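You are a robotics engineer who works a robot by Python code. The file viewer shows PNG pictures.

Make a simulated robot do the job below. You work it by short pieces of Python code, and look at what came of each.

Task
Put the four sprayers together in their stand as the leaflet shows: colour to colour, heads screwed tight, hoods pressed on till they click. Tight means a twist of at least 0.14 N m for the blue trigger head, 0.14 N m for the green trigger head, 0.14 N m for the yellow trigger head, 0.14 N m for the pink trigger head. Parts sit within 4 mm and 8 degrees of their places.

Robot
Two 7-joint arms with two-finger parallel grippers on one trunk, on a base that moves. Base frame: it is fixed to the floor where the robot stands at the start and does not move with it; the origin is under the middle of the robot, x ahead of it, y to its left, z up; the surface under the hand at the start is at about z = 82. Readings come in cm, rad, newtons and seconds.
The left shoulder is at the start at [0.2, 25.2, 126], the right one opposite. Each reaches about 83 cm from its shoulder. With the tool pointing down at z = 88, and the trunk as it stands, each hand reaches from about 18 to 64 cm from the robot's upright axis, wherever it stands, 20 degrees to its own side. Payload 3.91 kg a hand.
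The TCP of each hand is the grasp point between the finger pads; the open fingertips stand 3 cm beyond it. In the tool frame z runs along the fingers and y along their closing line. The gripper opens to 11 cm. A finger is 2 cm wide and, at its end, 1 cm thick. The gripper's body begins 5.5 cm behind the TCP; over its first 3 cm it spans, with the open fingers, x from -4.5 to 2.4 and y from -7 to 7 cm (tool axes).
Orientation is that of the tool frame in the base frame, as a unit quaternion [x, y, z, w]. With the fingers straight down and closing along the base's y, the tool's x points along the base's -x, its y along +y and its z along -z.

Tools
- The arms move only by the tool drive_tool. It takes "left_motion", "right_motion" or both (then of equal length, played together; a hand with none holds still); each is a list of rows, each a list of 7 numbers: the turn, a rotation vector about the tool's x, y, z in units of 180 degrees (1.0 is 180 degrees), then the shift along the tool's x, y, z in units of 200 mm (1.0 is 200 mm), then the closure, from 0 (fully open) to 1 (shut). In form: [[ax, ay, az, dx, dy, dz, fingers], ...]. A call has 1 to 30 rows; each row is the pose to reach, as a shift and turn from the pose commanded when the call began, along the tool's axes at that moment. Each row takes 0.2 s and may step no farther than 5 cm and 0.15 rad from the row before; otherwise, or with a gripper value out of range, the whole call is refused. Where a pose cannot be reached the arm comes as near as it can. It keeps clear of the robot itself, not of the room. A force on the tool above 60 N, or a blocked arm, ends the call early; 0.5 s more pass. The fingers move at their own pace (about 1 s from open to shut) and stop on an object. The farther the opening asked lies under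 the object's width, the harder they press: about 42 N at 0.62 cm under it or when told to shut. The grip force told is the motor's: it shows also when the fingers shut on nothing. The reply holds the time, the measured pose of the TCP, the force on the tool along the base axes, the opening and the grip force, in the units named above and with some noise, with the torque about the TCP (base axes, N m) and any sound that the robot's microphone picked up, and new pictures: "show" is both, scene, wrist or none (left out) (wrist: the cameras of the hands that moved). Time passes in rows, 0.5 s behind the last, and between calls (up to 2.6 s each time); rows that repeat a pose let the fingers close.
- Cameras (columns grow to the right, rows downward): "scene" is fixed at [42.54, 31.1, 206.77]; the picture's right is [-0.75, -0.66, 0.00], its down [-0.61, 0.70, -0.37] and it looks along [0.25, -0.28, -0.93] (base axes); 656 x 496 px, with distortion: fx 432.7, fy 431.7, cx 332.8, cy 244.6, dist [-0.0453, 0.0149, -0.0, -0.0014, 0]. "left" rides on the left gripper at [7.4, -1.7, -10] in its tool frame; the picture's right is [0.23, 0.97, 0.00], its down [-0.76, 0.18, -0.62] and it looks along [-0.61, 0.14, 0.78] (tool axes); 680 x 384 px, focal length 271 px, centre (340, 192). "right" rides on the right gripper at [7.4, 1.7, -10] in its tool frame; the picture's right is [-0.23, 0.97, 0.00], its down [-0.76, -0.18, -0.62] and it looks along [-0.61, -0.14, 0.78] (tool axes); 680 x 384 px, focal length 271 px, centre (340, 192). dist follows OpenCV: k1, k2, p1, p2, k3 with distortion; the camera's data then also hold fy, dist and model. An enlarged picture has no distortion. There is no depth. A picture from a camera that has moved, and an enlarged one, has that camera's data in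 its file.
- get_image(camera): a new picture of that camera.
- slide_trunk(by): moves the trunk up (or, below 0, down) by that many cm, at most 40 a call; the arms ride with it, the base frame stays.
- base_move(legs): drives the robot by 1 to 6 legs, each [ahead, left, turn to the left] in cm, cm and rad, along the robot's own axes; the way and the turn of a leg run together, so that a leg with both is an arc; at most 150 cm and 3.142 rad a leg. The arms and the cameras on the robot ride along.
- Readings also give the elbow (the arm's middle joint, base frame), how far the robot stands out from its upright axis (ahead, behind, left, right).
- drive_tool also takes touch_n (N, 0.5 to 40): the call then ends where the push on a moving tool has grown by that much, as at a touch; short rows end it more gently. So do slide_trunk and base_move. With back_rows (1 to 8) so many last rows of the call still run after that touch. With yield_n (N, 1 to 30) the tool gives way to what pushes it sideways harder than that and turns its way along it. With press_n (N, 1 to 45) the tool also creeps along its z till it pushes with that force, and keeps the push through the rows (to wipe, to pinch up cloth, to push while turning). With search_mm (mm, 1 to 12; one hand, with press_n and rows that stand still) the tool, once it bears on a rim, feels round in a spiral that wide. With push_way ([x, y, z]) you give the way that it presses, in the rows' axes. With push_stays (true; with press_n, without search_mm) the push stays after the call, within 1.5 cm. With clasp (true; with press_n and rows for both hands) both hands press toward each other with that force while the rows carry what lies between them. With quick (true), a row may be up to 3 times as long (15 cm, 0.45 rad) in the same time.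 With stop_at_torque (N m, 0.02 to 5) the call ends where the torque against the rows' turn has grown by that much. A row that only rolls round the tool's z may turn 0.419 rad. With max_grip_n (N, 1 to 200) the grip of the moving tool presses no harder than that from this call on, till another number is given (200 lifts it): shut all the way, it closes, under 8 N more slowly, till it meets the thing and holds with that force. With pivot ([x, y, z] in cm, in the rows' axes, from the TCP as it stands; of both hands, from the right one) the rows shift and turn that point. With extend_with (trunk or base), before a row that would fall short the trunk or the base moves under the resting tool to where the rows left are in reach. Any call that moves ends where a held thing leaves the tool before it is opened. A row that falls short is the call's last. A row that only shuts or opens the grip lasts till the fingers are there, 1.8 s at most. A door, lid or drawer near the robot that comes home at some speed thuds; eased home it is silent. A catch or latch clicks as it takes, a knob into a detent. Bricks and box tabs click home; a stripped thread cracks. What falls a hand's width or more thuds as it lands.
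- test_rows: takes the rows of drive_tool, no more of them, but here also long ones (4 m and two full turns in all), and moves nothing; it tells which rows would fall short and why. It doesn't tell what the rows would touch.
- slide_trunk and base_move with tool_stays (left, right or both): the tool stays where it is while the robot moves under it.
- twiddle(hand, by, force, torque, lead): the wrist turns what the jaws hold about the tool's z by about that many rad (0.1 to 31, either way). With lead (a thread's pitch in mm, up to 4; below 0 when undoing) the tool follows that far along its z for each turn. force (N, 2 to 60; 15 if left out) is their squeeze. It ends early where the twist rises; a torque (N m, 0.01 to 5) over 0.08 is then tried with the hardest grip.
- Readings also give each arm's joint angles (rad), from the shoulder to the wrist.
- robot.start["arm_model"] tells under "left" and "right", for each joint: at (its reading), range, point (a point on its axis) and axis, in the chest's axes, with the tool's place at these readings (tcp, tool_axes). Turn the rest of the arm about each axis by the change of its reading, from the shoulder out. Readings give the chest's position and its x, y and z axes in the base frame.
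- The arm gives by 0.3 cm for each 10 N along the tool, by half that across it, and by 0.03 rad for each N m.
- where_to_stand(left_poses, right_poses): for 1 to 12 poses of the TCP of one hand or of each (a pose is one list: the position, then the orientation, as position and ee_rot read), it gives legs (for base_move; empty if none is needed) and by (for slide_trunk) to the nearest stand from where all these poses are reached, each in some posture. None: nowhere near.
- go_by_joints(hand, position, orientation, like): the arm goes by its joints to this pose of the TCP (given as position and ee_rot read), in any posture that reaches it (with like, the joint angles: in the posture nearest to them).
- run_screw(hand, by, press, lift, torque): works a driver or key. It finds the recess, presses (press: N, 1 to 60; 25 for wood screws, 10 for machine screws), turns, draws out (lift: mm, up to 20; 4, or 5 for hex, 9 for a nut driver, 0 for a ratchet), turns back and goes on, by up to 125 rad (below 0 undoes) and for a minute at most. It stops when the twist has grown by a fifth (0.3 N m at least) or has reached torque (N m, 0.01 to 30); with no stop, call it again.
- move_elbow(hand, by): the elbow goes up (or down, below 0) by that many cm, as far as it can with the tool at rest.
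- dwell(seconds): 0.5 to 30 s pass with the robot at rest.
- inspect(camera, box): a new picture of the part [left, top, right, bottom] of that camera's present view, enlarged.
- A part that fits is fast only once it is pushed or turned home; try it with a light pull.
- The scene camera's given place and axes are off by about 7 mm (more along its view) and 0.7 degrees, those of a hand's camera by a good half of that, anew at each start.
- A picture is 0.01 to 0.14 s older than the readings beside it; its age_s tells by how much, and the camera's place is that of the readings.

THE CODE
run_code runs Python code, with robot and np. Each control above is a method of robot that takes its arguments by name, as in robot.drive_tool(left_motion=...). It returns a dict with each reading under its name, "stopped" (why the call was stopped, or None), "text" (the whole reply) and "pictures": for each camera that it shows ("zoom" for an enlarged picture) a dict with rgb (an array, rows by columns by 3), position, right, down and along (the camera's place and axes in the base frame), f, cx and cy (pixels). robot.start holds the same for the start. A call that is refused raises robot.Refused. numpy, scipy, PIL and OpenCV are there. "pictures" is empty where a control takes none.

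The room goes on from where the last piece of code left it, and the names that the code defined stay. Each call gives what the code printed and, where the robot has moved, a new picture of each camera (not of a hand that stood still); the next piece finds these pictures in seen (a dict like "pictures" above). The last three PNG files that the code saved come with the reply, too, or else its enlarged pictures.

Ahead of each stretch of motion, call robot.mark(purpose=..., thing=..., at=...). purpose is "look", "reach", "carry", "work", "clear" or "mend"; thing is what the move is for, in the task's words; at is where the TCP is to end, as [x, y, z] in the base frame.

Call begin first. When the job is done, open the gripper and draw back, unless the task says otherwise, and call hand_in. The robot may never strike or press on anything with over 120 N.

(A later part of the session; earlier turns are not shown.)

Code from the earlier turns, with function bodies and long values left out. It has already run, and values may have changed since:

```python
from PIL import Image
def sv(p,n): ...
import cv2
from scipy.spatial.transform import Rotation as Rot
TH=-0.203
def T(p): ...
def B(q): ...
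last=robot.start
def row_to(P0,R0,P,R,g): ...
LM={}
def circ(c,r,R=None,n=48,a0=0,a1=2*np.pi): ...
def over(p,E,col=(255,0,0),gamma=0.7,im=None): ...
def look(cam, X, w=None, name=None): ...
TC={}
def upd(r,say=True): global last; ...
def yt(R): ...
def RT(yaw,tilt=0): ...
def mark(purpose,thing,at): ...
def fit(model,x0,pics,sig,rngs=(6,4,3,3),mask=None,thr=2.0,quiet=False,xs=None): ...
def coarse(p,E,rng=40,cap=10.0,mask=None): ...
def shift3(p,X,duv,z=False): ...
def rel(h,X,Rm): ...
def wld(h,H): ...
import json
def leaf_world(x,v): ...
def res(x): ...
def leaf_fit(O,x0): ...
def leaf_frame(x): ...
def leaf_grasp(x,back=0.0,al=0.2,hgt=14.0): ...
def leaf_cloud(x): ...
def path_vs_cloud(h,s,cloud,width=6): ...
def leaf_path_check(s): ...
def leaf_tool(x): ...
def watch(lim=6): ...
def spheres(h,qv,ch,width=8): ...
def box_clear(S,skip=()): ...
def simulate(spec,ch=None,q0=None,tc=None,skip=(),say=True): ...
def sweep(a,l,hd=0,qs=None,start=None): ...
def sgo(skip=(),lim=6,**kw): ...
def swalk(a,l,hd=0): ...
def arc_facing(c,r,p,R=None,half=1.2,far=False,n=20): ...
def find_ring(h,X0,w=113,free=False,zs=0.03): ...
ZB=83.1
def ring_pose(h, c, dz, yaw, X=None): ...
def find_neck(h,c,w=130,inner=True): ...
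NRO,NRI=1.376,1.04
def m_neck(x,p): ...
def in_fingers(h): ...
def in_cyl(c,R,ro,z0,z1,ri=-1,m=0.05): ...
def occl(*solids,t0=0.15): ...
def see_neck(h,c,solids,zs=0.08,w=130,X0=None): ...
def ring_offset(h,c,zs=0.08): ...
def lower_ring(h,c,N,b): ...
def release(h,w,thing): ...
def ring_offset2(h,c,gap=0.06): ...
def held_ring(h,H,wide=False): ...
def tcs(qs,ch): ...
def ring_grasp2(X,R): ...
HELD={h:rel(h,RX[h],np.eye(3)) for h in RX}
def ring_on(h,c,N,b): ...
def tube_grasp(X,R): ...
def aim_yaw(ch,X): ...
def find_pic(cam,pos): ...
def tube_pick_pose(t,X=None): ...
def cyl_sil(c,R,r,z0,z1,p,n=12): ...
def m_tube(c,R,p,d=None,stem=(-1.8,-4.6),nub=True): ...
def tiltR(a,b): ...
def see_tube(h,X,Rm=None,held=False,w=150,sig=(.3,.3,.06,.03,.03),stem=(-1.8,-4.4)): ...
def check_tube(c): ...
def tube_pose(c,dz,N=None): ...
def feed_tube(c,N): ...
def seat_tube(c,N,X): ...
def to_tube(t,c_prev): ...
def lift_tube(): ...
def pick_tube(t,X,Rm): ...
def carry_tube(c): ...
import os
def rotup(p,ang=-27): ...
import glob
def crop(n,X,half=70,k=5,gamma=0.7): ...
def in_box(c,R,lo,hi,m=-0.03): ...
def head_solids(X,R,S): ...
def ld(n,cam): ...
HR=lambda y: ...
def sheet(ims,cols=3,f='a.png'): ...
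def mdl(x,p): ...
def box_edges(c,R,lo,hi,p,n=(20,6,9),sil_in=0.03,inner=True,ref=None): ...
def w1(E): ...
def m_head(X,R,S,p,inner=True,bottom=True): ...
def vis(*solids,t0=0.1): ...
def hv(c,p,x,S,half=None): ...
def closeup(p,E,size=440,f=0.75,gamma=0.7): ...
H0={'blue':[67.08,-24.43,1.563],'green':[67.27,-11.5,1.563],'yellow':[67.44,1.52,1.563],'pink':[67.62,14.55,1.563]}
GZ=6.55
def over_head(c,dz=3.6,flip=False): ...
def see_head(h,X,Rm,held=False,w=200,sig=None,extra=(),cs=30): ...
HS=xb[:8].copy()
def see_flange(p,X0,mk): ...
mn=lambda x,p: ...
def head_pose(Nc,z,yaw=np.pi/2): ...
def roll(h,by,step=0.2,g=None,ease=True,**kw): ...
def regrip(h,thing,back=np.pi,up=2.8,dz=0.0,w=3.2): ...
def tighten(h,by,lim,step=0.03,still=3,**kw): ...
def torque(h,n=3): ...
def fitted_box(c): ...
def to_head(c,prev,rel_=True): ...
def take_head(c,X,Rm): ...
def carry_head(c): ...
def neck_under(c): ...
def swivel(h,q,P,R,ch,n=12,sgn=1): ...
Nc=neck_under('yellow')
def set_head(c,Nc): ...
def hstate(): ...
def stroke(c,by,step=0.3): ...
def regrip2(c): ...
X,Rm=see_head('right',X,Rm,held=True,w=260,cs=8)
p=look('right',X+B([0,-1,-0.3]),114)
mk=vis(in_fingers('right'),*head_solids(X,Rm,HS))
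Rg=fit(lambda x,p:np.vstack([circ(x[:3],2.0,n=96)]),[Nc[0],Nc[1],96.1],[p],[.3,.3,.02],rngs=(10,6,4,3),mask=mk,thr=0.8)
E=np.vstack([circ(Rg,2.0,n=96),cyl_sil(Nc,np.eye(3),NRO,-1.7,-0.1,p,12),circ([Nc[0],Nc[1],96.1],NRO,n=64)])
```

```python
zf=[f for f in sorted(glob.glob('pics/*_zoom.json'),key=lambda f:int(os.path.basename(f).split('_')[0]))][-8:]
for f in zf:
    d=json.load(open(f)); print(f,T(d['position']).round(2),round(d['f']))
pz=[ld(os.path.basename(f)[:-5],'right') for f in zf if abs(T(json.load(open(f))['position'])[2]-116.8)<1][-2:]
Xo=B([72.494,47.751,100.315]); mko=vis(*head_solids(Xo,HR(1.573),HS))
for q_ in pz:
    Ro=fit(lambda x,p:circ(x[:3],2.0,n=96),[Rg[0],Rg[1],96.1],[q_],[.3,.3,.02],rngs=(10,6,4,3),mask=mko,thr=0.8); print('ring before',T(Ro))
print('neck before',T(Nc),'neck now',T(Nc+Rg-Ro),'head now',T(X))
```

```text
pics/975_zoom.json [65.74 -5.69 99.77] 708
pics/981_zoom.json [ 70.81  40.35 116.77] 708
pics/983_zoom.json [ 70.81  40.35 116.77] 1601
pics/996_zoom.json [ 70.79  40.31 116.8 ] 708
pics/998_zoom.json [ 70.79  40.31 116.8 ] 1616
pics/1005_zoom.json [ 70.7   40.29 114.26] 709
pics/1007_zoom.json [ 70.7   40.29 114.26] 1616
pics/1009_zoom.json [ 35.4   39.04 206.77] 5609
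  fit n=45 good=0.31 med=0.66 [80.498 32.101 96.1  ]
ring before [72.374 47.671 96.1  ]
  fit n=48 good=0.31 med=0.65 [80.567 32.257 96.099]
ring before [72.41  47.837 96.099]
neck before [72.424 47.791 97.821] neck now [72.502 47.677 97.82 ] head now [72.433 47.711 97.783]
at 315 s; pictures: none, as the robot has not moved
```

```python
def m_ring(x,p,S):
    c=np.array(x[:3]); return np.vstack([circ(c,S[0],n=96),arc_facing(c-[0,0,S[2]],S[0],p,None,1.2,n=30),circ(c,S[1],n=72)])
def mk_for(X,Rm,Nc,extra=()): return vis(*head_solids(X,Rm,HS),in_cyl(Nc,np.eye(3),NRO,-3,0.15,m=0.0),*extra)
mA=mk_for(X,Rm,Nc+Rg-Ro*0-Rg); mB=mk_for(Xo,HR(1.573),Nc)
xa=fit(lambda x,p:m_ring(x,p,x[3:]),[*Rg,2.0,1.5,0.6],[p],[.3,.3,.02,.05,.1,.2],rngs=(8,6,4,3),mask=mA,thr=0.8); RS=xa[3:]
ims=[closeup(p,m_ring(xa,p,RS)[mA(p,m_ring(xa,p,RS),None)],650,0.6)]
for q_ in pz:
    X0=shift3(q_,xa[:3],coarse(q_,m_ring(xa,q_,RS),15,mask=mB),z=True)
    xb_=fit(lambda x,p:m_ring(x,p,RS),X0,[q_],[.3,.3,.02],rngs=(5,4,3),mask=mB,thr=0.8); print('ring before',T(xb_),'neck now',T(Nc+xa[:3]-xb_))
    E=m_ring(xb_,q_,RS); ims.append(closeup(q_,E[mB(q_,E,None)],650,0.6))
print('ring now',T(xa[:3]),'head',T(X)); sheet(ims,2)
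```

```text
fit n=116 good=0.54 med=0.36 [80.61  32.114 96.097  1.984  1.434  0.777]
  fit n=104 good=0.46 med=0.19 [80.556 32.227 96.098]
ring before [72.405 47.807 96.098] neck now [72.499 47.69  97.82 ]
  fit n=99 good=0.45 med=0.33 [80.556 32.241 96.098]
ring before [72.402 47.819 96.098] neck now [72.503 47.677 97.82 ]
ring now [72.48  47.706 96.097] head [72.433 47.711 97.783]
at 315 s; pictures: a.png
```

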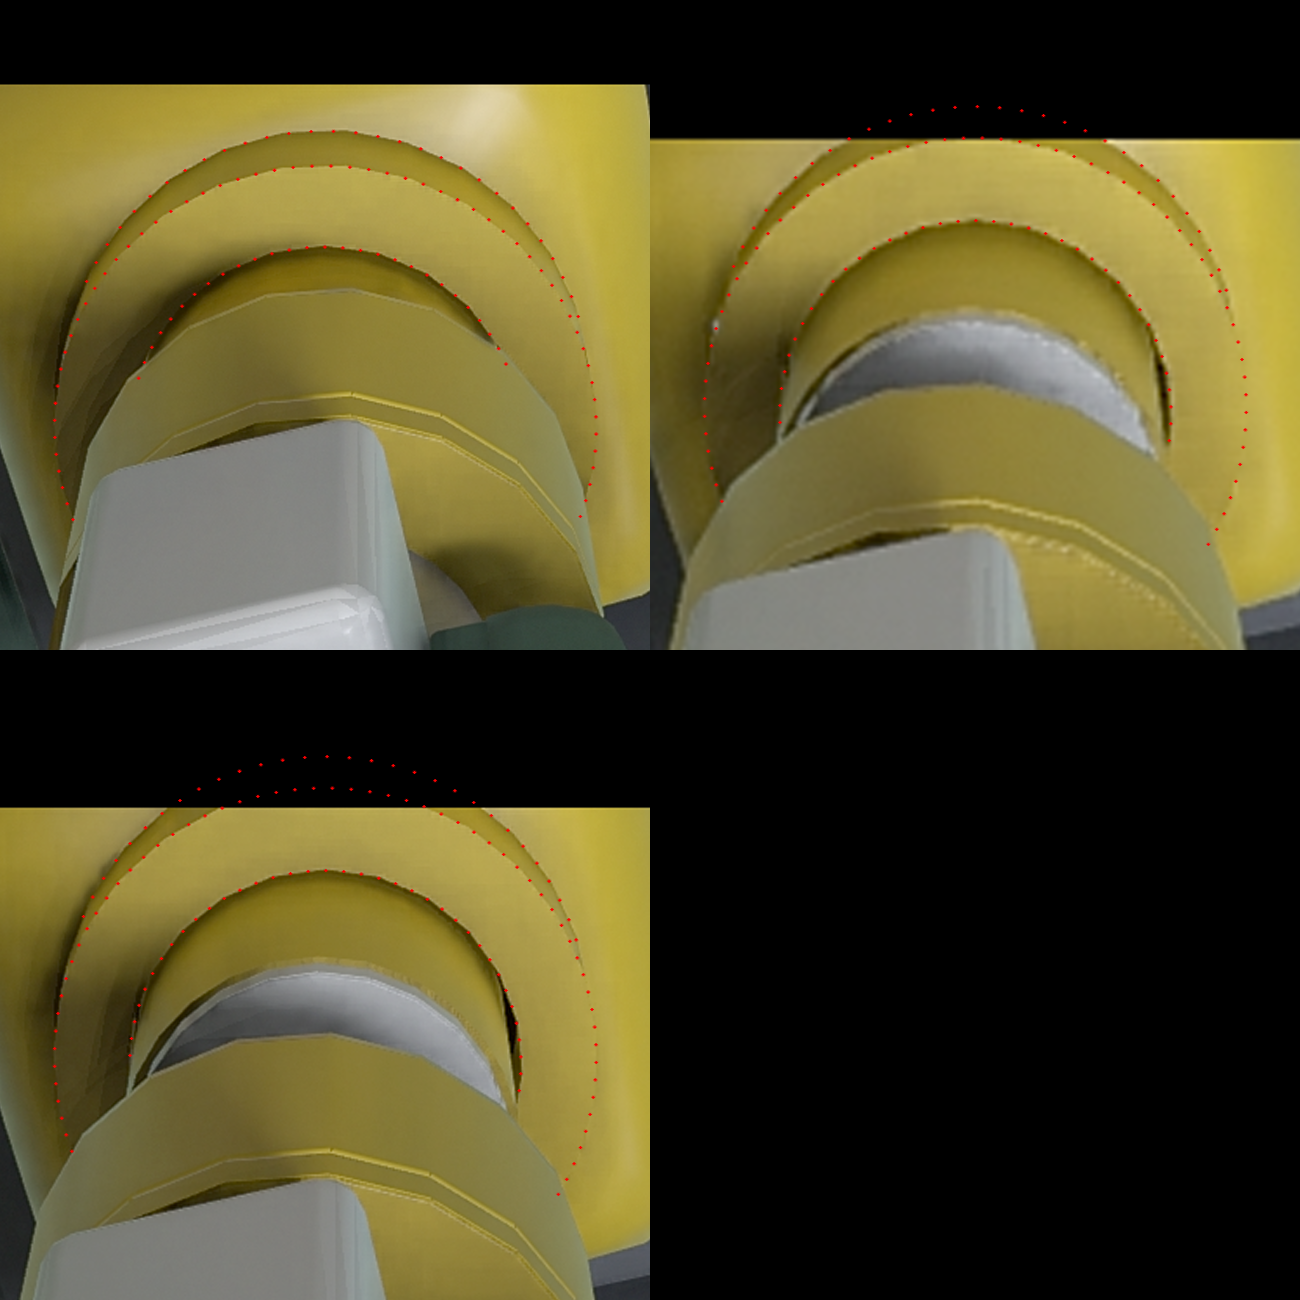

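```python
HELD['right']=rel('right',X,Rm); Nc=np.array([*(Nc+xa[:3]-xb_)[:2],97.82])
def lower_head(c,Nc,zs,purpose='carry'):
    mark(purpose,c+' trigger head',head_pose(Nc,96.75)[0]); P,R=TC['right']; rows=[]
    for z in zs:
        Pt,Rt=head_pose(Nc,z); rows.append([float(v) for v in row_to(P,R,Pt,Rt,1.0)])
    upd(robot.drive_tool(right_motion=rows,touch_n=4)); return hstate()[0]
X=lower_head('yellow',Nc,[97.95,97.95]+list(np.arange(97.85,96.15,-0.15)),'mend')
```

```text
t=318.5 stopped: stopped in row 13 (right hand): the force on the tool changed by as much as was asked; the commanded pose now lies on the row's line, as far along as the tool got | base [18.2 38.5] 0.443
  left [ 49.99  82.21 104.01] yaw/tilt 2.017 -0.280 w 5.57 g 0.1 F [0.9, 0.8, -1.0] M [0.02, 0.01, 0.02] q [ 2.14  1.01 -1.31  1.89 -1.26  1.64 -0.64] elb [ 20.  97. 113.]
  right [ 72.5   47.77 103.45] yaw/tilt 1.571 -0.005 w 1.48 g 24.9 F [-0.2, 0.3, 0.6] M [-0.02, -0.01, 0.02] q [ 2.62  0.51 -1.99  1.62  2.04 -1.43 -0.15] elb [ 65.  18. 125.]
  >> right joints allow a turn about the tool's z of: [3.316, -2.967]
  >> stops so far: 1
  >> stopped in row 13 (right hand): the force on the tool changed by as much as was asked; the commanded pose now lies on the row's line, as far along as the tool got
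head [72.47 47.68 96.92] yaw 1.561
at 319 s; pictures: scene, right
```

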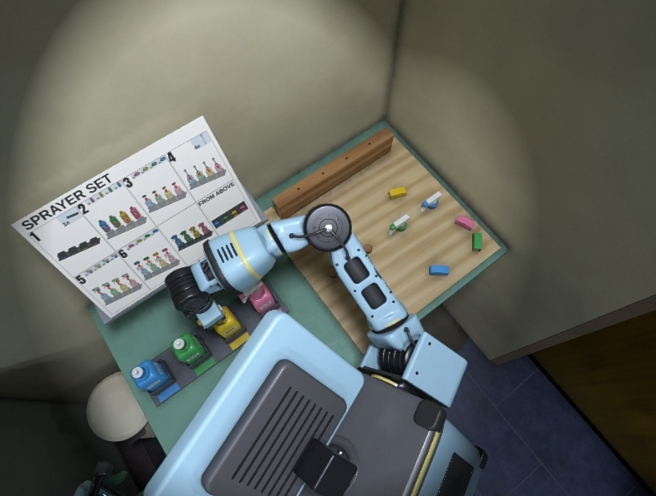

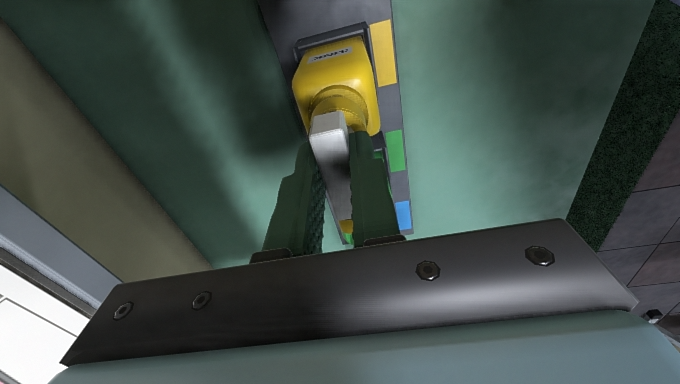

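```python
c='yellow'
for k in range(3):
    X,Rm,y=stroke(c,3.08 if k==0 else 3.14,0.3)
    if last['stopped']: break
    if k<2: regrip2(c)
p=look('right',X+[0,0,0.5],150); Image.fromarray(cv2.resize(p['rgb'],None,fx=1.4,fy=1.4,interpolation=cv2.INTER_CUBIC)).save('a.png')
```

```text
t=321.4 stopped: None | base [18.2 38.5] 0.443
  left [ 49.99  82.21 104.02] yaw/tilt 2.017 -0.280 w 5.57 g 0.1 F [-0.4, 0.1, 0.6] M [-0.02, 0.0, 0.01] q [ 2.14  1.01 -1.31  1.89 -1.26  1.64 -0.64] elb [ 20.  97. 113.]
  right [ 72.44  47.69 103.34] yaw/tilt -1.516 0.002 w 1.48 g 24.8 F [-0.8, 0.0, 1.9] M [0.18, -0.04, 0.0] q [ 2.8   0.4  -2.28  1.62  2.26 -1.25  2.82] elb [ 62.  20. 130.]
  >> right joints allow a turn about the tool's z of: [0.349, -5.934]
  >> stops so far: 1
head [72.41 47.73 96.82] yaw -1.526
t=326.2 stopped: None | base [18.2 38.5] 0.443
  left [ 49.99  82.21 104.02] yaw/tilt 2.017 -0.280 w 5.57 g 0.1 F [0.8, -0.9, 0.5] M [-0.01, 0.0, -0.04] q [ 2.14  1.01 -1.31  1.89 -1.26  1.64 -0.64] elb [ 20.  97. 113.]
  right [ 72.44  47.82 103.39] yaw/tilt 1.629 -0.002 w 1.48 g 25.5 F [-0.5, 0.5, 0.1] M [0.05, 0.08, -0.01] q [ 2.43  0.56 -1.72  1.62  1.87 -1.6  -0.14] elb [ 67.  17. 121.]
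  >> right joints allow a turn about the tool's z of: [3.491, -2.793]
  >> stops so far: 1
  head [72.418 47.769 96.764] yaw -1.525 lean [ 0.001 -0.     1.   ] good 0.18
[0.035 0.001 6.624]
t=329.0 stopped: None | base [18.2 38.5] 0.443
  left [ 49.96  82.19 104.03] yaw/tilt 2.017 -0.280 w 5.57 g 0.0 F [-0.7, 1.1, 0.0] M [0.0, 0.01, 0.0] q [ 2.14  1.01 -1.31  1.89 -1.26  1.64 -0.64] elb [ 20.  97. 113.]
  right [ 72.4   47.63 103.22] yaw/tilt -1.510 -0.003 w 1.48 g 24.9 F [0.3, 1.5, 3.6] M [0.11, -0.01, 0.03] q [ 2.52  0.54 -1.86  1.62  1.95 -1.5   2.97] elb [ 66.  18. 123.]
  >> right joints allow a turn about the tool's z of: [0.0, -5.934]
  >> stops so far: 1
head [72.38 47.69 96.6 ] yaw 1.619
t=334.4 stopped: None | base [18.2 38.5] 0.443
  left [ 49.99  82.21 104.02] yaw/tilt 2.017 -0.280 w 5.57 g 0.0 F [-0.2, 0.5, 0.8] M [0.03, -0.03, -0.01] q [ 2.15  1.01 -1.3   1.89 -1.26  1.64 -0.64] elb [ 20.  97. 113.]
  right [ 72.3   47.74 103.39] yaw/tilt 1.630 -0.006 w 1.48 g 25.6 F [1.2, 1.2, 0.2] M [-0.03, 0.03, 0.0] q [ 2.33  0.56 -1.57  1.62  1.78 -1.7  -0.11] elb [ 68.  17. 118.]
  >> right joints allow a turn about the tool's z of: [3.142, -2.793]
  >> stops so far: 1
  head [72.299 47.758 96.605] yaw 1.621 lean [ 0.    -0.002  1.   ] good 0.26
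[-0.059 -0.005  6.78 ]
t=337.1 stopped: None | base [18.2 38.5] 0.443
  left [ 49.97  82.21 104.02] yaw/tilt 2.017 -0.280 w 5.57 g 0.1 F [-1.0, -0.1, -0.2] M [0.0, -0.02, 0.0] q [ 2.15  1.01 -1.3   1.89 -1.26  1.64 -0.64] elb [ 20.  97. 113.]
  right [ 72.35  47.82 103.11] yaw/tilt -1.508 -0.004 w 1.48 g 25.0 F [0.0, 1.7, 3.6] M [0.32, 0.0, 0.04] q [ 2.38  0.56 -1.64  1.62  1.82 -1.64  3.01] elb [ 67.  17. 119.]
  >> right joints allow a turn about the tool's z of: [0.0, -5.934]
  >> stops so far: 1
head [72.34 47.79 96.33] yaw -1.517
at 337 s; pictures: scene, right, a.png
```

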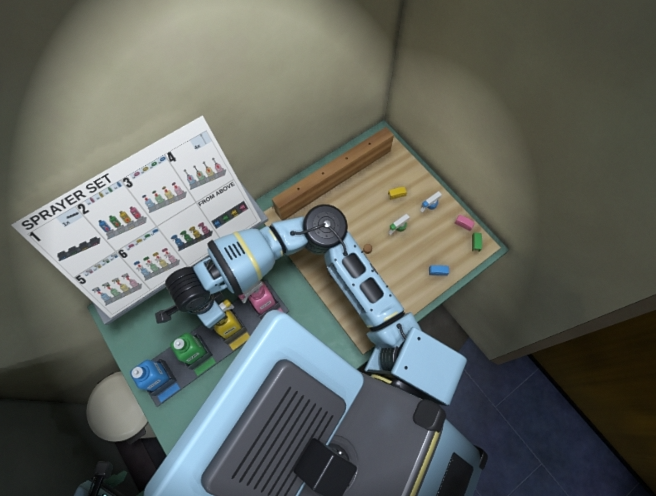

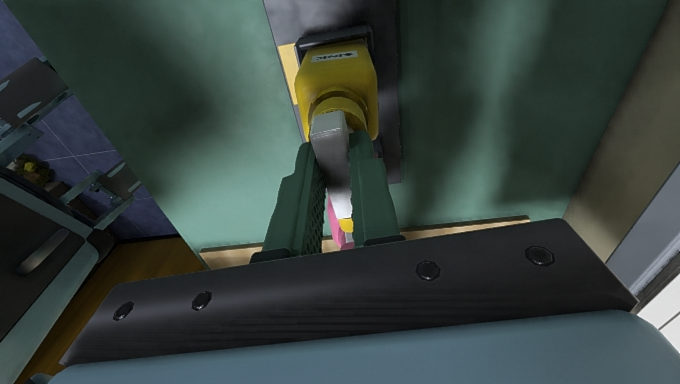

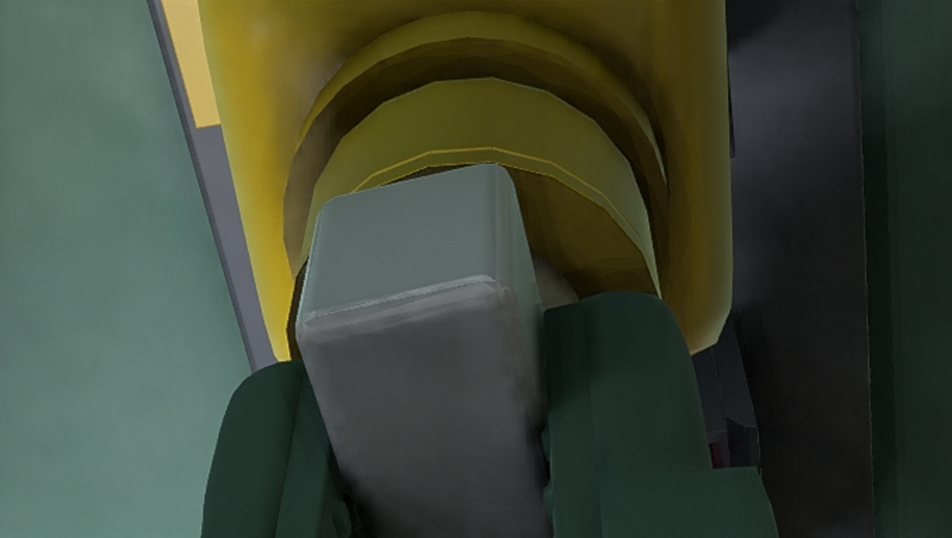

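```python
def last_stroke(c,yend=1.60,lim=0.33):
    X,Rm,y=hstate(); by=(y-yend)%(2*np.pi); assert 2.9<by<3.4
    st=[0.15]+[0.3]*7+[0.2,0.15,0.1]; rest=by-sum(st); n=int(np.ceil(rest/0.06)); S=np.cumsum(st+[rest/n]*n+[0,0])
    mark('work',c+' trigger head',TC['right'][0]-[0,0,0.15])
    rows=[[0,0,0,0,0,0.12/20,1.0]]+[[0,0,float(s/np.pi),0,0,0.12/20,1.0] for s in S]
    upd(robot.drive_tool(right_motion=rows,stop_at_torque=lim)); hstate(); torque('right',1)
regrip2(c); last_stroke(c)
sv(look('scene',B([72.4,48.7,97]),60),'b.png')
```

```text
t=342.1 stopped: None | base [18.2 38.5] 0.443
  left [ 49.99  82.21 104.02] yaw/tilt 2.017 -0.280 w 5.57 g 0.1 F [-0.3, 0.1, 0.3] M [-0.03, 0.0, -0.01] q [ 2.15  1.01 -1.3   1.89 -1.26  1.64 -0.64] elb [ 20.  97. 113.]
  right [ 72.46  47.69 103.07] yaw/tilt 1.627 -0.005 w 1.49 g 25.7 F [0.4, -0.1, 0.3] M [0.02, 0.01, -0.02] q [ 2.24  0.56 -1.45  1.62  1.72 -1.77 -0.1 ] elb [ 69.  18. 116.]
  >> right joints allow a turn about the tool's z of: [3.142, -2.793]
  >> stops so far: 1
  head [72.455 47.721 96.359] yaw -1.517 lean [0.001 0.002 1.   ] good 0.17
[-0.062  0.006  6.709]
head [72.45 47.72 96.36] yaw -1.517
t=348.1 stopped: None | base [18.2 38.5] 0.443
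  left [ 49.99  82.23 104.01] yaw/tilt 2.017 -0.280 w 5.57 g 0.0 F [0.5, 0.7, -0.1] M [0.02, -0.02, -0.01] q [ 2.14  1.01 -1.31  1.89 -1.26  1.64 -0.64] elb [ 20.  97. 113.]
  right [ 72.32  47.7  102.89] yaw/tilt -1.527 0.000 w 1.49 g 25.2 F [0.3, 2.2, -0.6] M [0.38, -0.08, 0.22] q [ 2.5   0.55 -1.83  1.62  1.92 -1.52  3.  ] elb [ 67.  17. 123.]
  >> right joints allow a turn about the tool's z of: [0.0, -5.934]
  >> stops so far: 1
head [72.31 47.64 96.18] yaw 1.612
Mz [0.22 0.23] mean 0.225
at 349 s; pictures: scene, b.png
```

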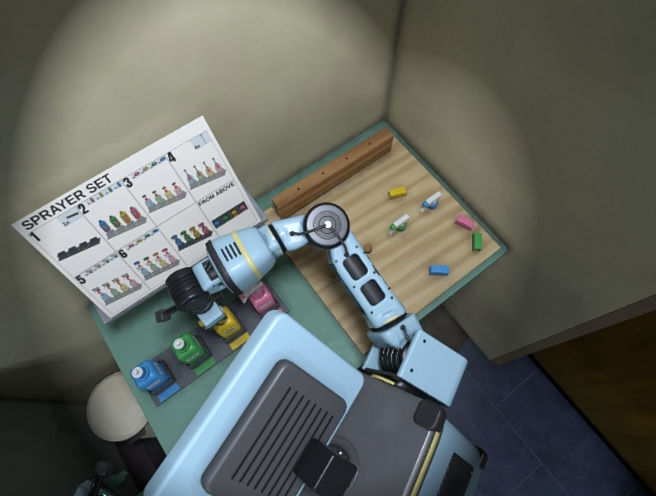

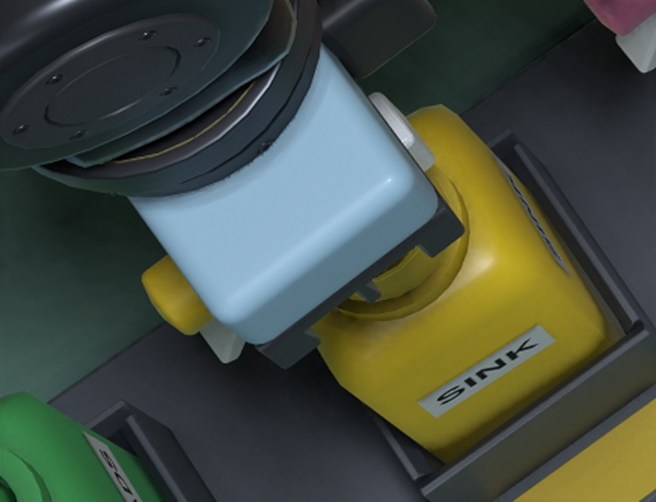

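```python
X,Rm=to_head('green','yellow')
Image.fromarray(cv2.resize(see_head.im,None,fx=1.3,fy=1.3,interpolation=cv2.INTER_CUBIC)).save('a.png'); sv(look('scene',B([72.4,43,96]),100),'b.png')
```

```text
t=349.5 stopped: None | base [18.2 38.5] 0.441
  left [ 49.99  82.2  104.02] yaw/tilt 2.017 -0.280 w 5.57 g 0.2 F [0.1, 1.1, -0.5] M [0.0, -0.01, -0.02] q [ 2.14  1.01 -1.31  1.89 -1.26  1.64 -0.64] elb [ 20.  97. 113.]
  right [ 72.38  47.61 102.87] yaw/tilt -1.535 0.007 w 3.32 g 0.1 F [-0.2, -0.4, -0.2] M [0.01, 0.0, 0.02] q [ 2.5   0.54 -1.83  1.62  1.92 -1.53  3.  ] elb [ 67.  17. 122.]
  >> right joints allow a turn about the tool's z of: [0.0, -5.934]
  >> stops so far: 1
BAD rows 29 arm-arm (24.9, 1) ik 0.0 joint (0.01, 'r6') | arm {'right': (2.6, 'leaflet0:15', 0)} | fingers {'right': (1.4, 'h_green:5', 28)} {'right': [2.55, 2.08, -1.75, 1.81, 1.41, -1.85, -1.39]}
Traceback (most recent call last):
  File "code161", line 1, in <module>
    X,Rm=to_head('green','yellow')
         ~~~~~~~^^^^^^^^^^^^^^^^^^
  File "code150", line 9, in to_head
    sgo(right=dict(wps=wps,v=2.5,w=0.14,blend=1.0),skip=(prev+'_n',))
    ~~~^^^^^^^^^^^^^^^^^^^^^^^^^^^^^^^^^^^^^^^^^^^^^^^^^^^^^^^^^^^^^^
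  File "code81", line 45, in sgo
    if not simulate.ok: raise Exception('path too tight')
                        ^^^^^^^^^^^^^^^^^^^^^^^^^^^^^^^^^
Exception: path too tight
at 350 s; pictures: scene, right
```

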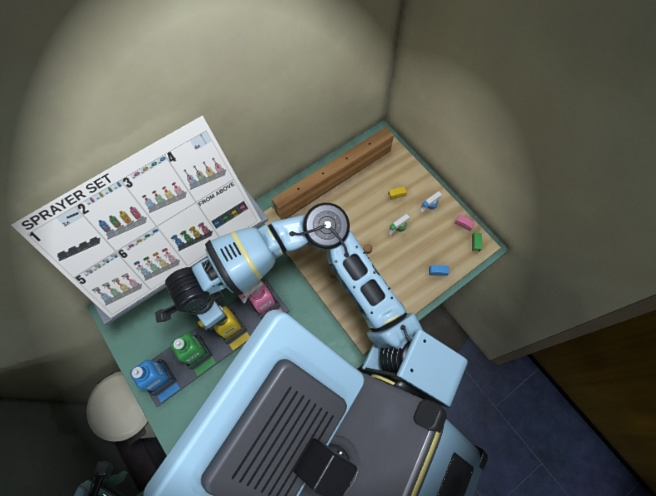

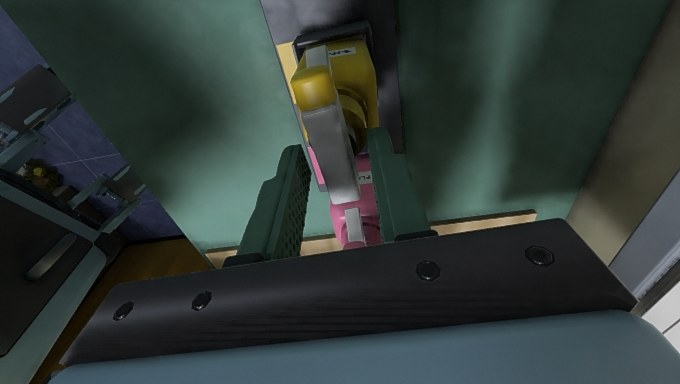

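```python
def spread(pts,y0,y1,first=0.15):
    P=TC['right'][0]; L=np.cumsum([np.linalg.norm(b-a) for a,b in zip(pts,pts[1:])]); ys=[y0+np.sign(y1-y0)*first]+list(y0+np.sign(y1-y0)*first+(y1-y0-np.sign(y1-y0)*first)*L/L[-1])
    return [(p,RT(y,0)) for p,y in zip(pts,ys)]
def to_head(c,prev,rel_=True,dry=False):
    if rel_: release('right',3.3,prev+' trigger head'); fitted_box(prev)
    P,R=TC['right']; Pp,Rp=over_head(c); y0=yt(R)[0]; Q=T(Pp)
    wps=spread([P+[0,0,4.2],B([71,31,107]),B([69,18,97.5]),Pp+[0,0,2.5]],y0,1.563)+[(Pp,Rp)]
    sp=dict(wps=wps,v=3.3,w=0.14,blend=1.2)
    if dry: return simulate({'right':sp},skip=(prev+'_n',))
    mark('reach',c+' trigger head',Pp-[0,0,3.6])
    sgo(right=sp,skip=(prev+'_n',))
    X,Rm=see_head('right',B([*H0[c][:2],ZB]),HR(H0[c][2]),w=260); return X,Rm
to_head('green','yellow',False,True)
X,Rm=to_head('green','yellow',False)
Image.fromarray(cv2.resize(see_head.im,None,fx=1.3,fy=1.3,interpolation=cv2.INTER_CUBIC)).save('a.png'); sv(look('scene',B([72.4,43,96]),100),'b.png')
```

```text
OK  rows 25 arm-arm (24.8, 1) ik 0.0 joint (0.13, 'r6') | arm {'right': (2.7, 'leaflet0:15', 0)} | fingers {'right': (1.4, 'h_green:5', 24)} {'right': [2.46, 2.07, -1.71, 1.81, 1.44, -1.81, -1.38]}
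t=355.0 stopped: None | base [18.2 38.5] 0.443
  left [ 49.99  82.2  104.01] yaw/tilt 2.017 -0.280 w 5.57 g 0.1 F [0.5, -0.3, -0.3] M [0.03, 0.01, 0.02] q [ 2.13  1.01 -1.31  1.89 -1.27  1.63 -0.64] elb [ 20.  97. 113.]
  right [ 67.31 -11.4   93.26] yaw/tilt 1.565 0.001 w 3.32 g 0.1 F [-0.4, 0.4, 0.5] M [0.02, -0.01, -0.03] q [ 2.18  2.06 -1.59  1.82  1.54 -1.66 -1.37] elb [ 37. -15. 110.]
  >> right joints allow a turn about the tool's z of: [4.363, -1.571]
  >> stops so far: 1
  head [ 67.317 -11.347  83.138] yaw 1.562 lean [0. 0. 1.] good 0.49
at 355 s; pictures: scene, right, a.png, b.png
```

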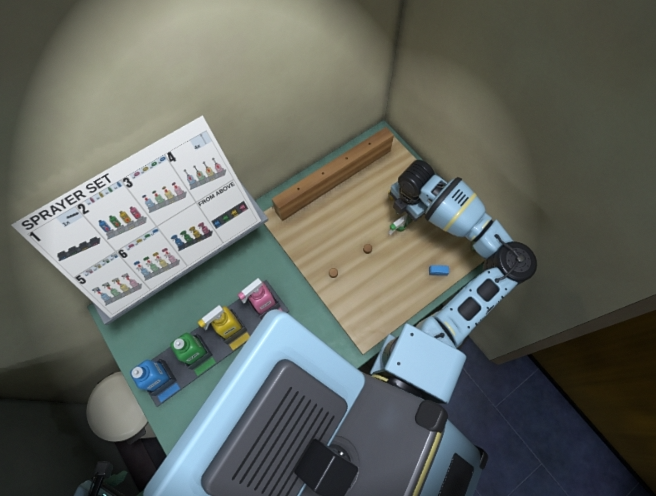

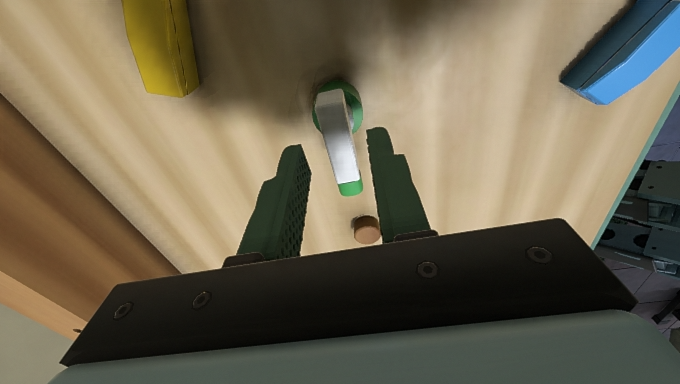

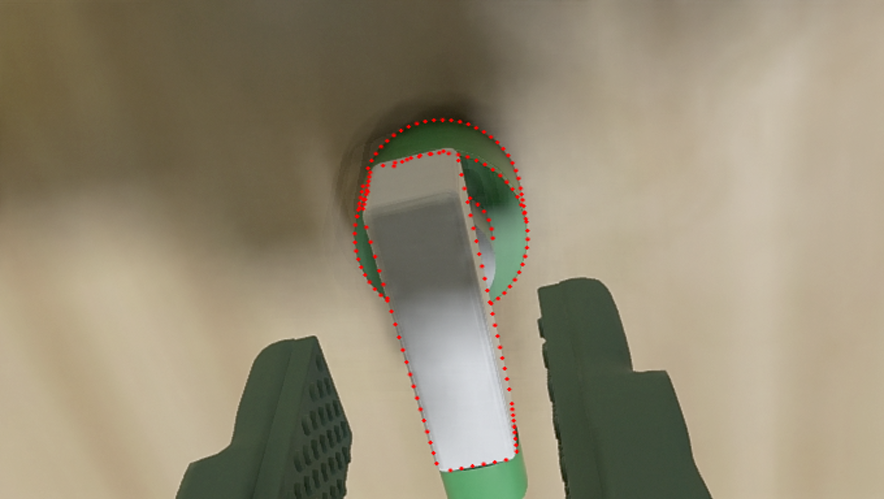

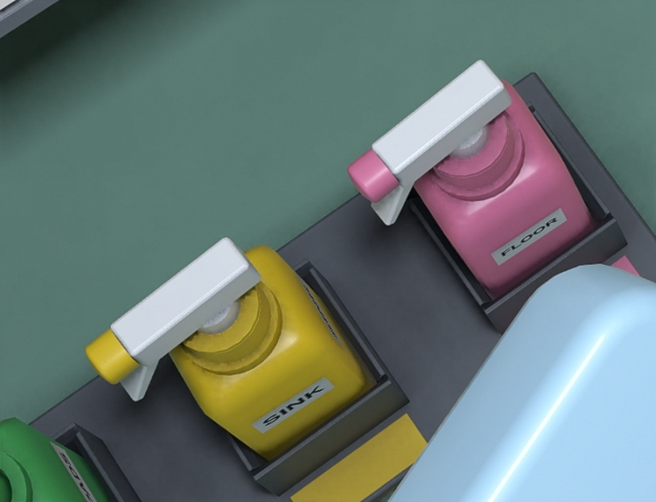

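```python
HOBS={'yellow':[],'blue':[],'pink':[],'green':[]}
HOBS['yellow'].append(look('right',B([77.4,-17.5,84.5]),240)); HOBS['blue'].append(look('right',B([49.3,-11.3,84.5]),260))
def carry_head(c,dry=False):
    N=LM['N1'+c]; Nt=T(N); Rv=RT(np.pi/2,0); P,R=TC['right']
    sp=dict(wps=[(P+[0,0,7],R),(B([66.7,24,101.5]),Rv),(B([67,Nt[1]-3.2,107]),Rv),(B([Nt[0],Nt[1],106.7]),Rv)],v=4.0,blend=3)
    if dry: return simulate({'right':sp})
    mark('carry',c+' trigger head',[N[0],N[1],103.3]); sgo(right=sp)
take_head('green',X,Rm); carry_head('green'); Nc=neck_under('green')
```

```text
t=356.3 stopped: None | base [18.2 38.5] 0.443
  left [ 49.99  82.21 104.02] yaw/tilt 2.017 -0.280 w 5.57 g 0.0 F [0.2, 0.1, 0.2] M [0.0, 0.01, -0.01] q [ 2.13  1.01 -1.31  1.89 -1.27  1.63 -0.64] elb [ 20.  97. 113.]
  right [ 67.29 -11.3   89.63] yaw/tilt 1.554 -0.003 w 3.32 g 0.1 F [-0.2, -0.4, 0.0] M [0.02, -0.01, -0.01] q [ 2.16  2.06 -1.69  1.82  1.52 -1.54 -1.35] elb [ 37. -15. 110.]
  >> right joints allow a turn about the tool's z of: [4.363, -1.571]
  >> stops so far: 1
t=357.7 stopped: None | base [18.2 38.5] 0.443
  left [ 49.99  82.21 104.02] yaw/tilt 2.017 -0.280 w 5.57 g 0.0 F [-0.3, 0.2, -0.6] M [-0.01, 0.01, -0.02] q [ 2.13  1.01 -1.31  1.89 -1.27  1.63 -0.64] elb [ 20.  97. 113.]
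  right [ 67.22 -11.32  89.59] yaw/tilt 1.556 0.004 w 1.5 g 25.2 F [0.0, -0.3, 0.4] M [0.01, 0.01, 0.01] q [ 2.16  2.07 -1.69  1.82  1.52 -1.53 -1.36] elb [ 36. -15. 110.]
  >> right joints allow a turn about the tool's z of: [4.363, -1.571]
  >> stops so far: 1
  head [ 67.307 -11.276  83.061] yaw 1.556 lean [-0.011 -0.001  1.   ] good 0.27
[-0.019 -0.034  6.532] [ 0.    -3.139 -0.004]
t=362.7 stopped: None | base [18.2 38.5] 0.443
  left [ 50.    82.21 104.02] yaw/tilt 2.017 -0.279 w 5.57 g 0.1 F [0.6, 0.0, -0.8] M [-0.01, 0.01, 0.02] q [ 2.15  1.01 -1.32  1.89 -1.26  1.63 -0.64] elb [ 20.  97. 113.]
  right [ 72.27  59.59 106.47] yaw/tilt 1.572 -0.002 w 1.49 g 25.0 F [0.0, 0.2, -0.1] M [0.0, 0.0, 0.02] q [ 2.29  0.18 -1.45  1.16  1.7  -1.8  -0.12] elb [ 66.  30. 118.]
  >> right joints allow a turn about the tool's z of: [3.142, -2.793]
  >> stops so far: 1
  head [72.28  59.573 99.986] yaw 1.568 lean [0.001 0.003 1.   ] good 0.26
[ 0.002 -0.012  6.485]
  fit n=42 good=0.41 med=0.37 [82.743 43.545 97.98 ]
  fit n=52 good=0.29 med=0.45 [82.816 43.611 97.82 ]
flange [72.265 59.333 97.98 ] neck [72.323 59.411 97.82 ] head [72.28  59.573 99.986]
at 363 s; pictures: scene, right, a.png
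```

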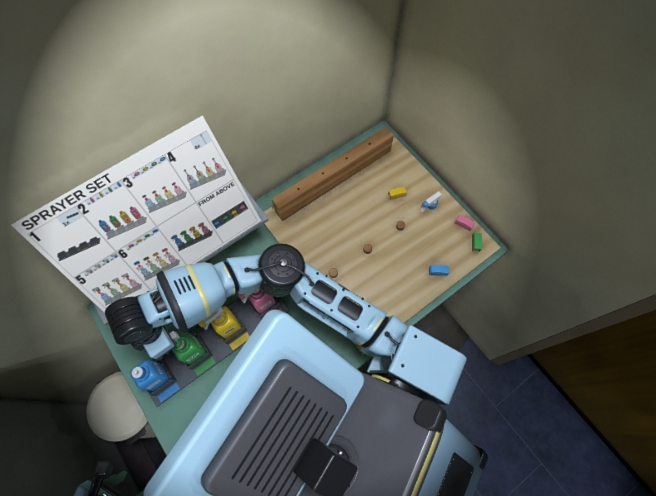

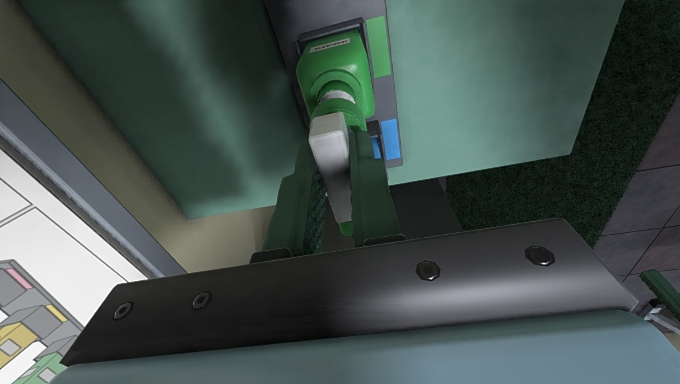

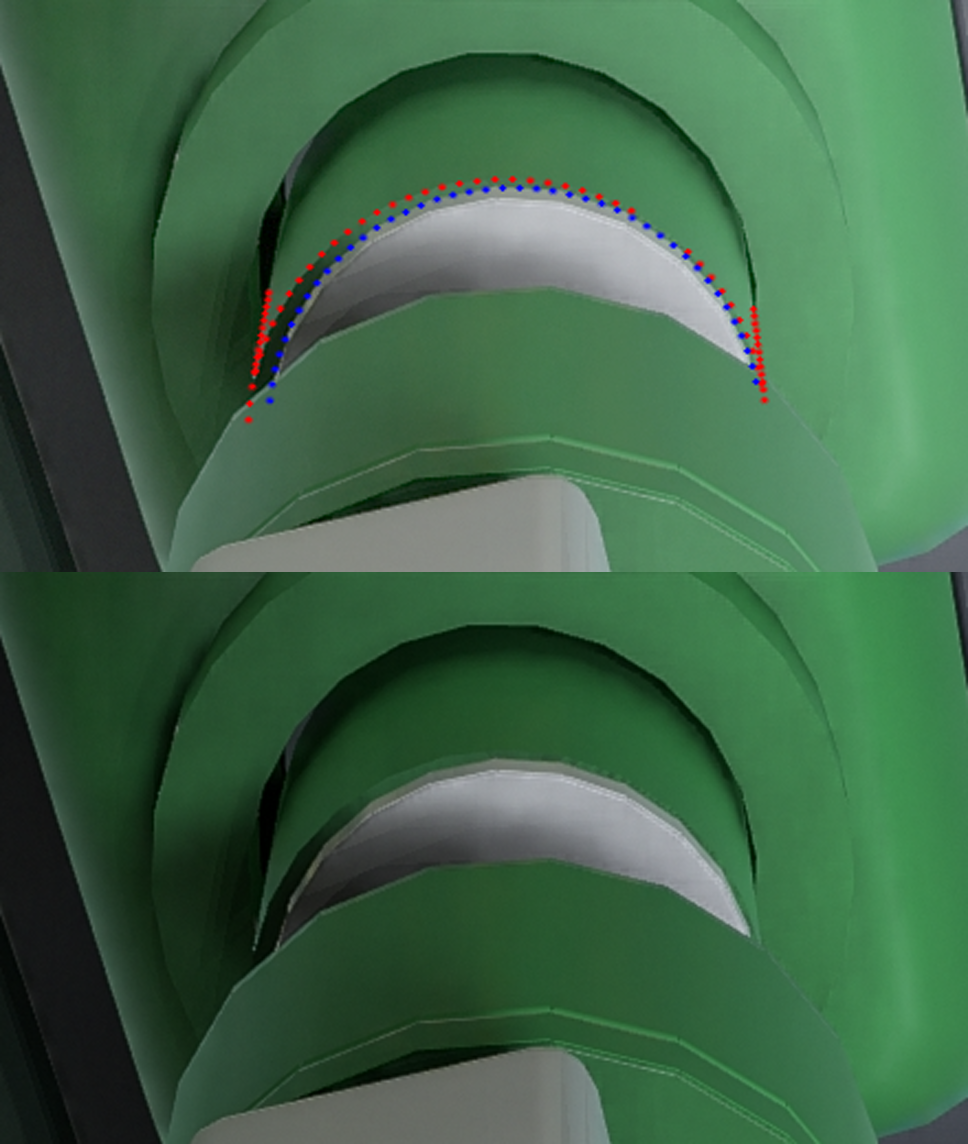

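```python
def see_ring(X0,Nc,w=130):
    X,Rm=wld('right',HELD['right']); p=look('right',np.array([X0[0],X0[1],96.1])+B([0,-0.7,0]),w); m=mk_for(X,Rm,Nc,(in_fingers('right'),))
    X1=shift3(p,np.array([X0[0],X0[1],96.1]),coarse(p,m_ring([X0[0],X0[1],96.1],p,RS),18,mask=m),z=True)
    x=fit(lambda x,p:m_ring(x,p,RS),X1,[p],[.3,.3,.02],rngs=(5,4,3),mask=m,thr=0.8); E=m_ring(x,p,RS); see_ring.im=closeup(p,E[m(p,E,None)],600,0.6); return x
def set_head(c,Nc):
    R0=see_ring(Nc,Nc); im0=see_ring.im; off=(Nc-R0)*[1,1,0]; print('neck-ring',T(off))
    mark('carry',c+' trigger head',head_pose(Nc,96.75)[0]); sgo(right=dict(wps=[head_pose(Nc,98.25)],v=1.0),skip=(c+'_n',))
    R1=see_ring(R0,Nc); N2=np.array([*(R1+off)[:2],97.82]); sheet([im0,see_ring.im],2); X=hstate()[0]; print('neck now',T(N2),'miss',T(N2-X)[:2])
    assert fit.good>0.3 and np.linalg.norm((N2-X)[:2])<0.25
    return lower_head(c,N2,[X[2]-0.1]+list(np.arange(X[2]-0.25,96.15,-0.16)))
c='green'; X=set_head(c,Nc)
```

```text
fit n=130 good=0.59 med=0.26 [82.83  43.529 96.102]
neck-ring [-0.03   0.077  0.   ]
t=363.8 stopped: None | base [18.2 38.5] 0.443
  left [ 49.99  82.21 104.03] yaw/tilt 2.017 -0.280 w 5.57 g 0.0 F [0.1, -0.2, 0.3] M [0.0, 0.01, -0.02] q [ 2.15  1.01 -1.32  1.89 -1.26  1.63 -0.64] elb [ 20.  97. 113.]
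  right [ 72.42  59.33 104.92] yaw/tilt 1.570 -0.002 w 1.49 g 25.1 F [-0.7, -0.4, 0.6] M [-0.01, -0.01, 0.0] q [ 2.28  0.19 -1.48  1.19  1.7  -1.76 -0.11] elb [ 66.  30. 117.]
  >> right joints allow a turn about the tool's z of: [3.142, -2.793]
  >> stops so far: 1
  fit n=119 good=0.52 med=0.48 [82.867 43.457 96.102]
head [72.42 59.31 98.43] yaw 1.566
neck now [72.375 59.348 97.82 ] miss [-0.042  0.04 ]
t=366.9 stopped: stopped in row 13 (right hand): the force on the tool changed by as much as was asked; the commanded pose now lies on the row's line, as far along as the tool got | base [18.2 38.5] 0.443
  left [ 49.99  82.21 104.01] yaw/tilt 2.017 -0.280 w 5.57 g 0.2 F [-0.7, -0.5, -0.7] M [-0.04, -0.01, 0.02] q [ 2.15  1.01 -1.32  1.89 -1.26  1.63 -0.64] elb [ 20.  97. 113.]
  right [ 72.34  59.33 103.28] yaw/tilt 1.571 -0.002 w 1.49 g 24.9 F [0.2, -0.1, 0.5] M [0.02, -0.03, -0.01] q [ 2.25  0.2  -1.48  1.21  1.68 -1.74 -0.1 ] elb [ 67.  29. 117.]
  >> right joints allow a turn about the tool's z of: [3.142, -2.793]
  >> stops so far: 1
  >> stopped in row 13 (right hand): the force on the tool changed by as much as was asked; the commanded pose now lies on the row's line, as far along as the tool got
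head [72.36 59.32 96.79] yaw 1.567
at 367 s; pictures: scene, right, a.png
```

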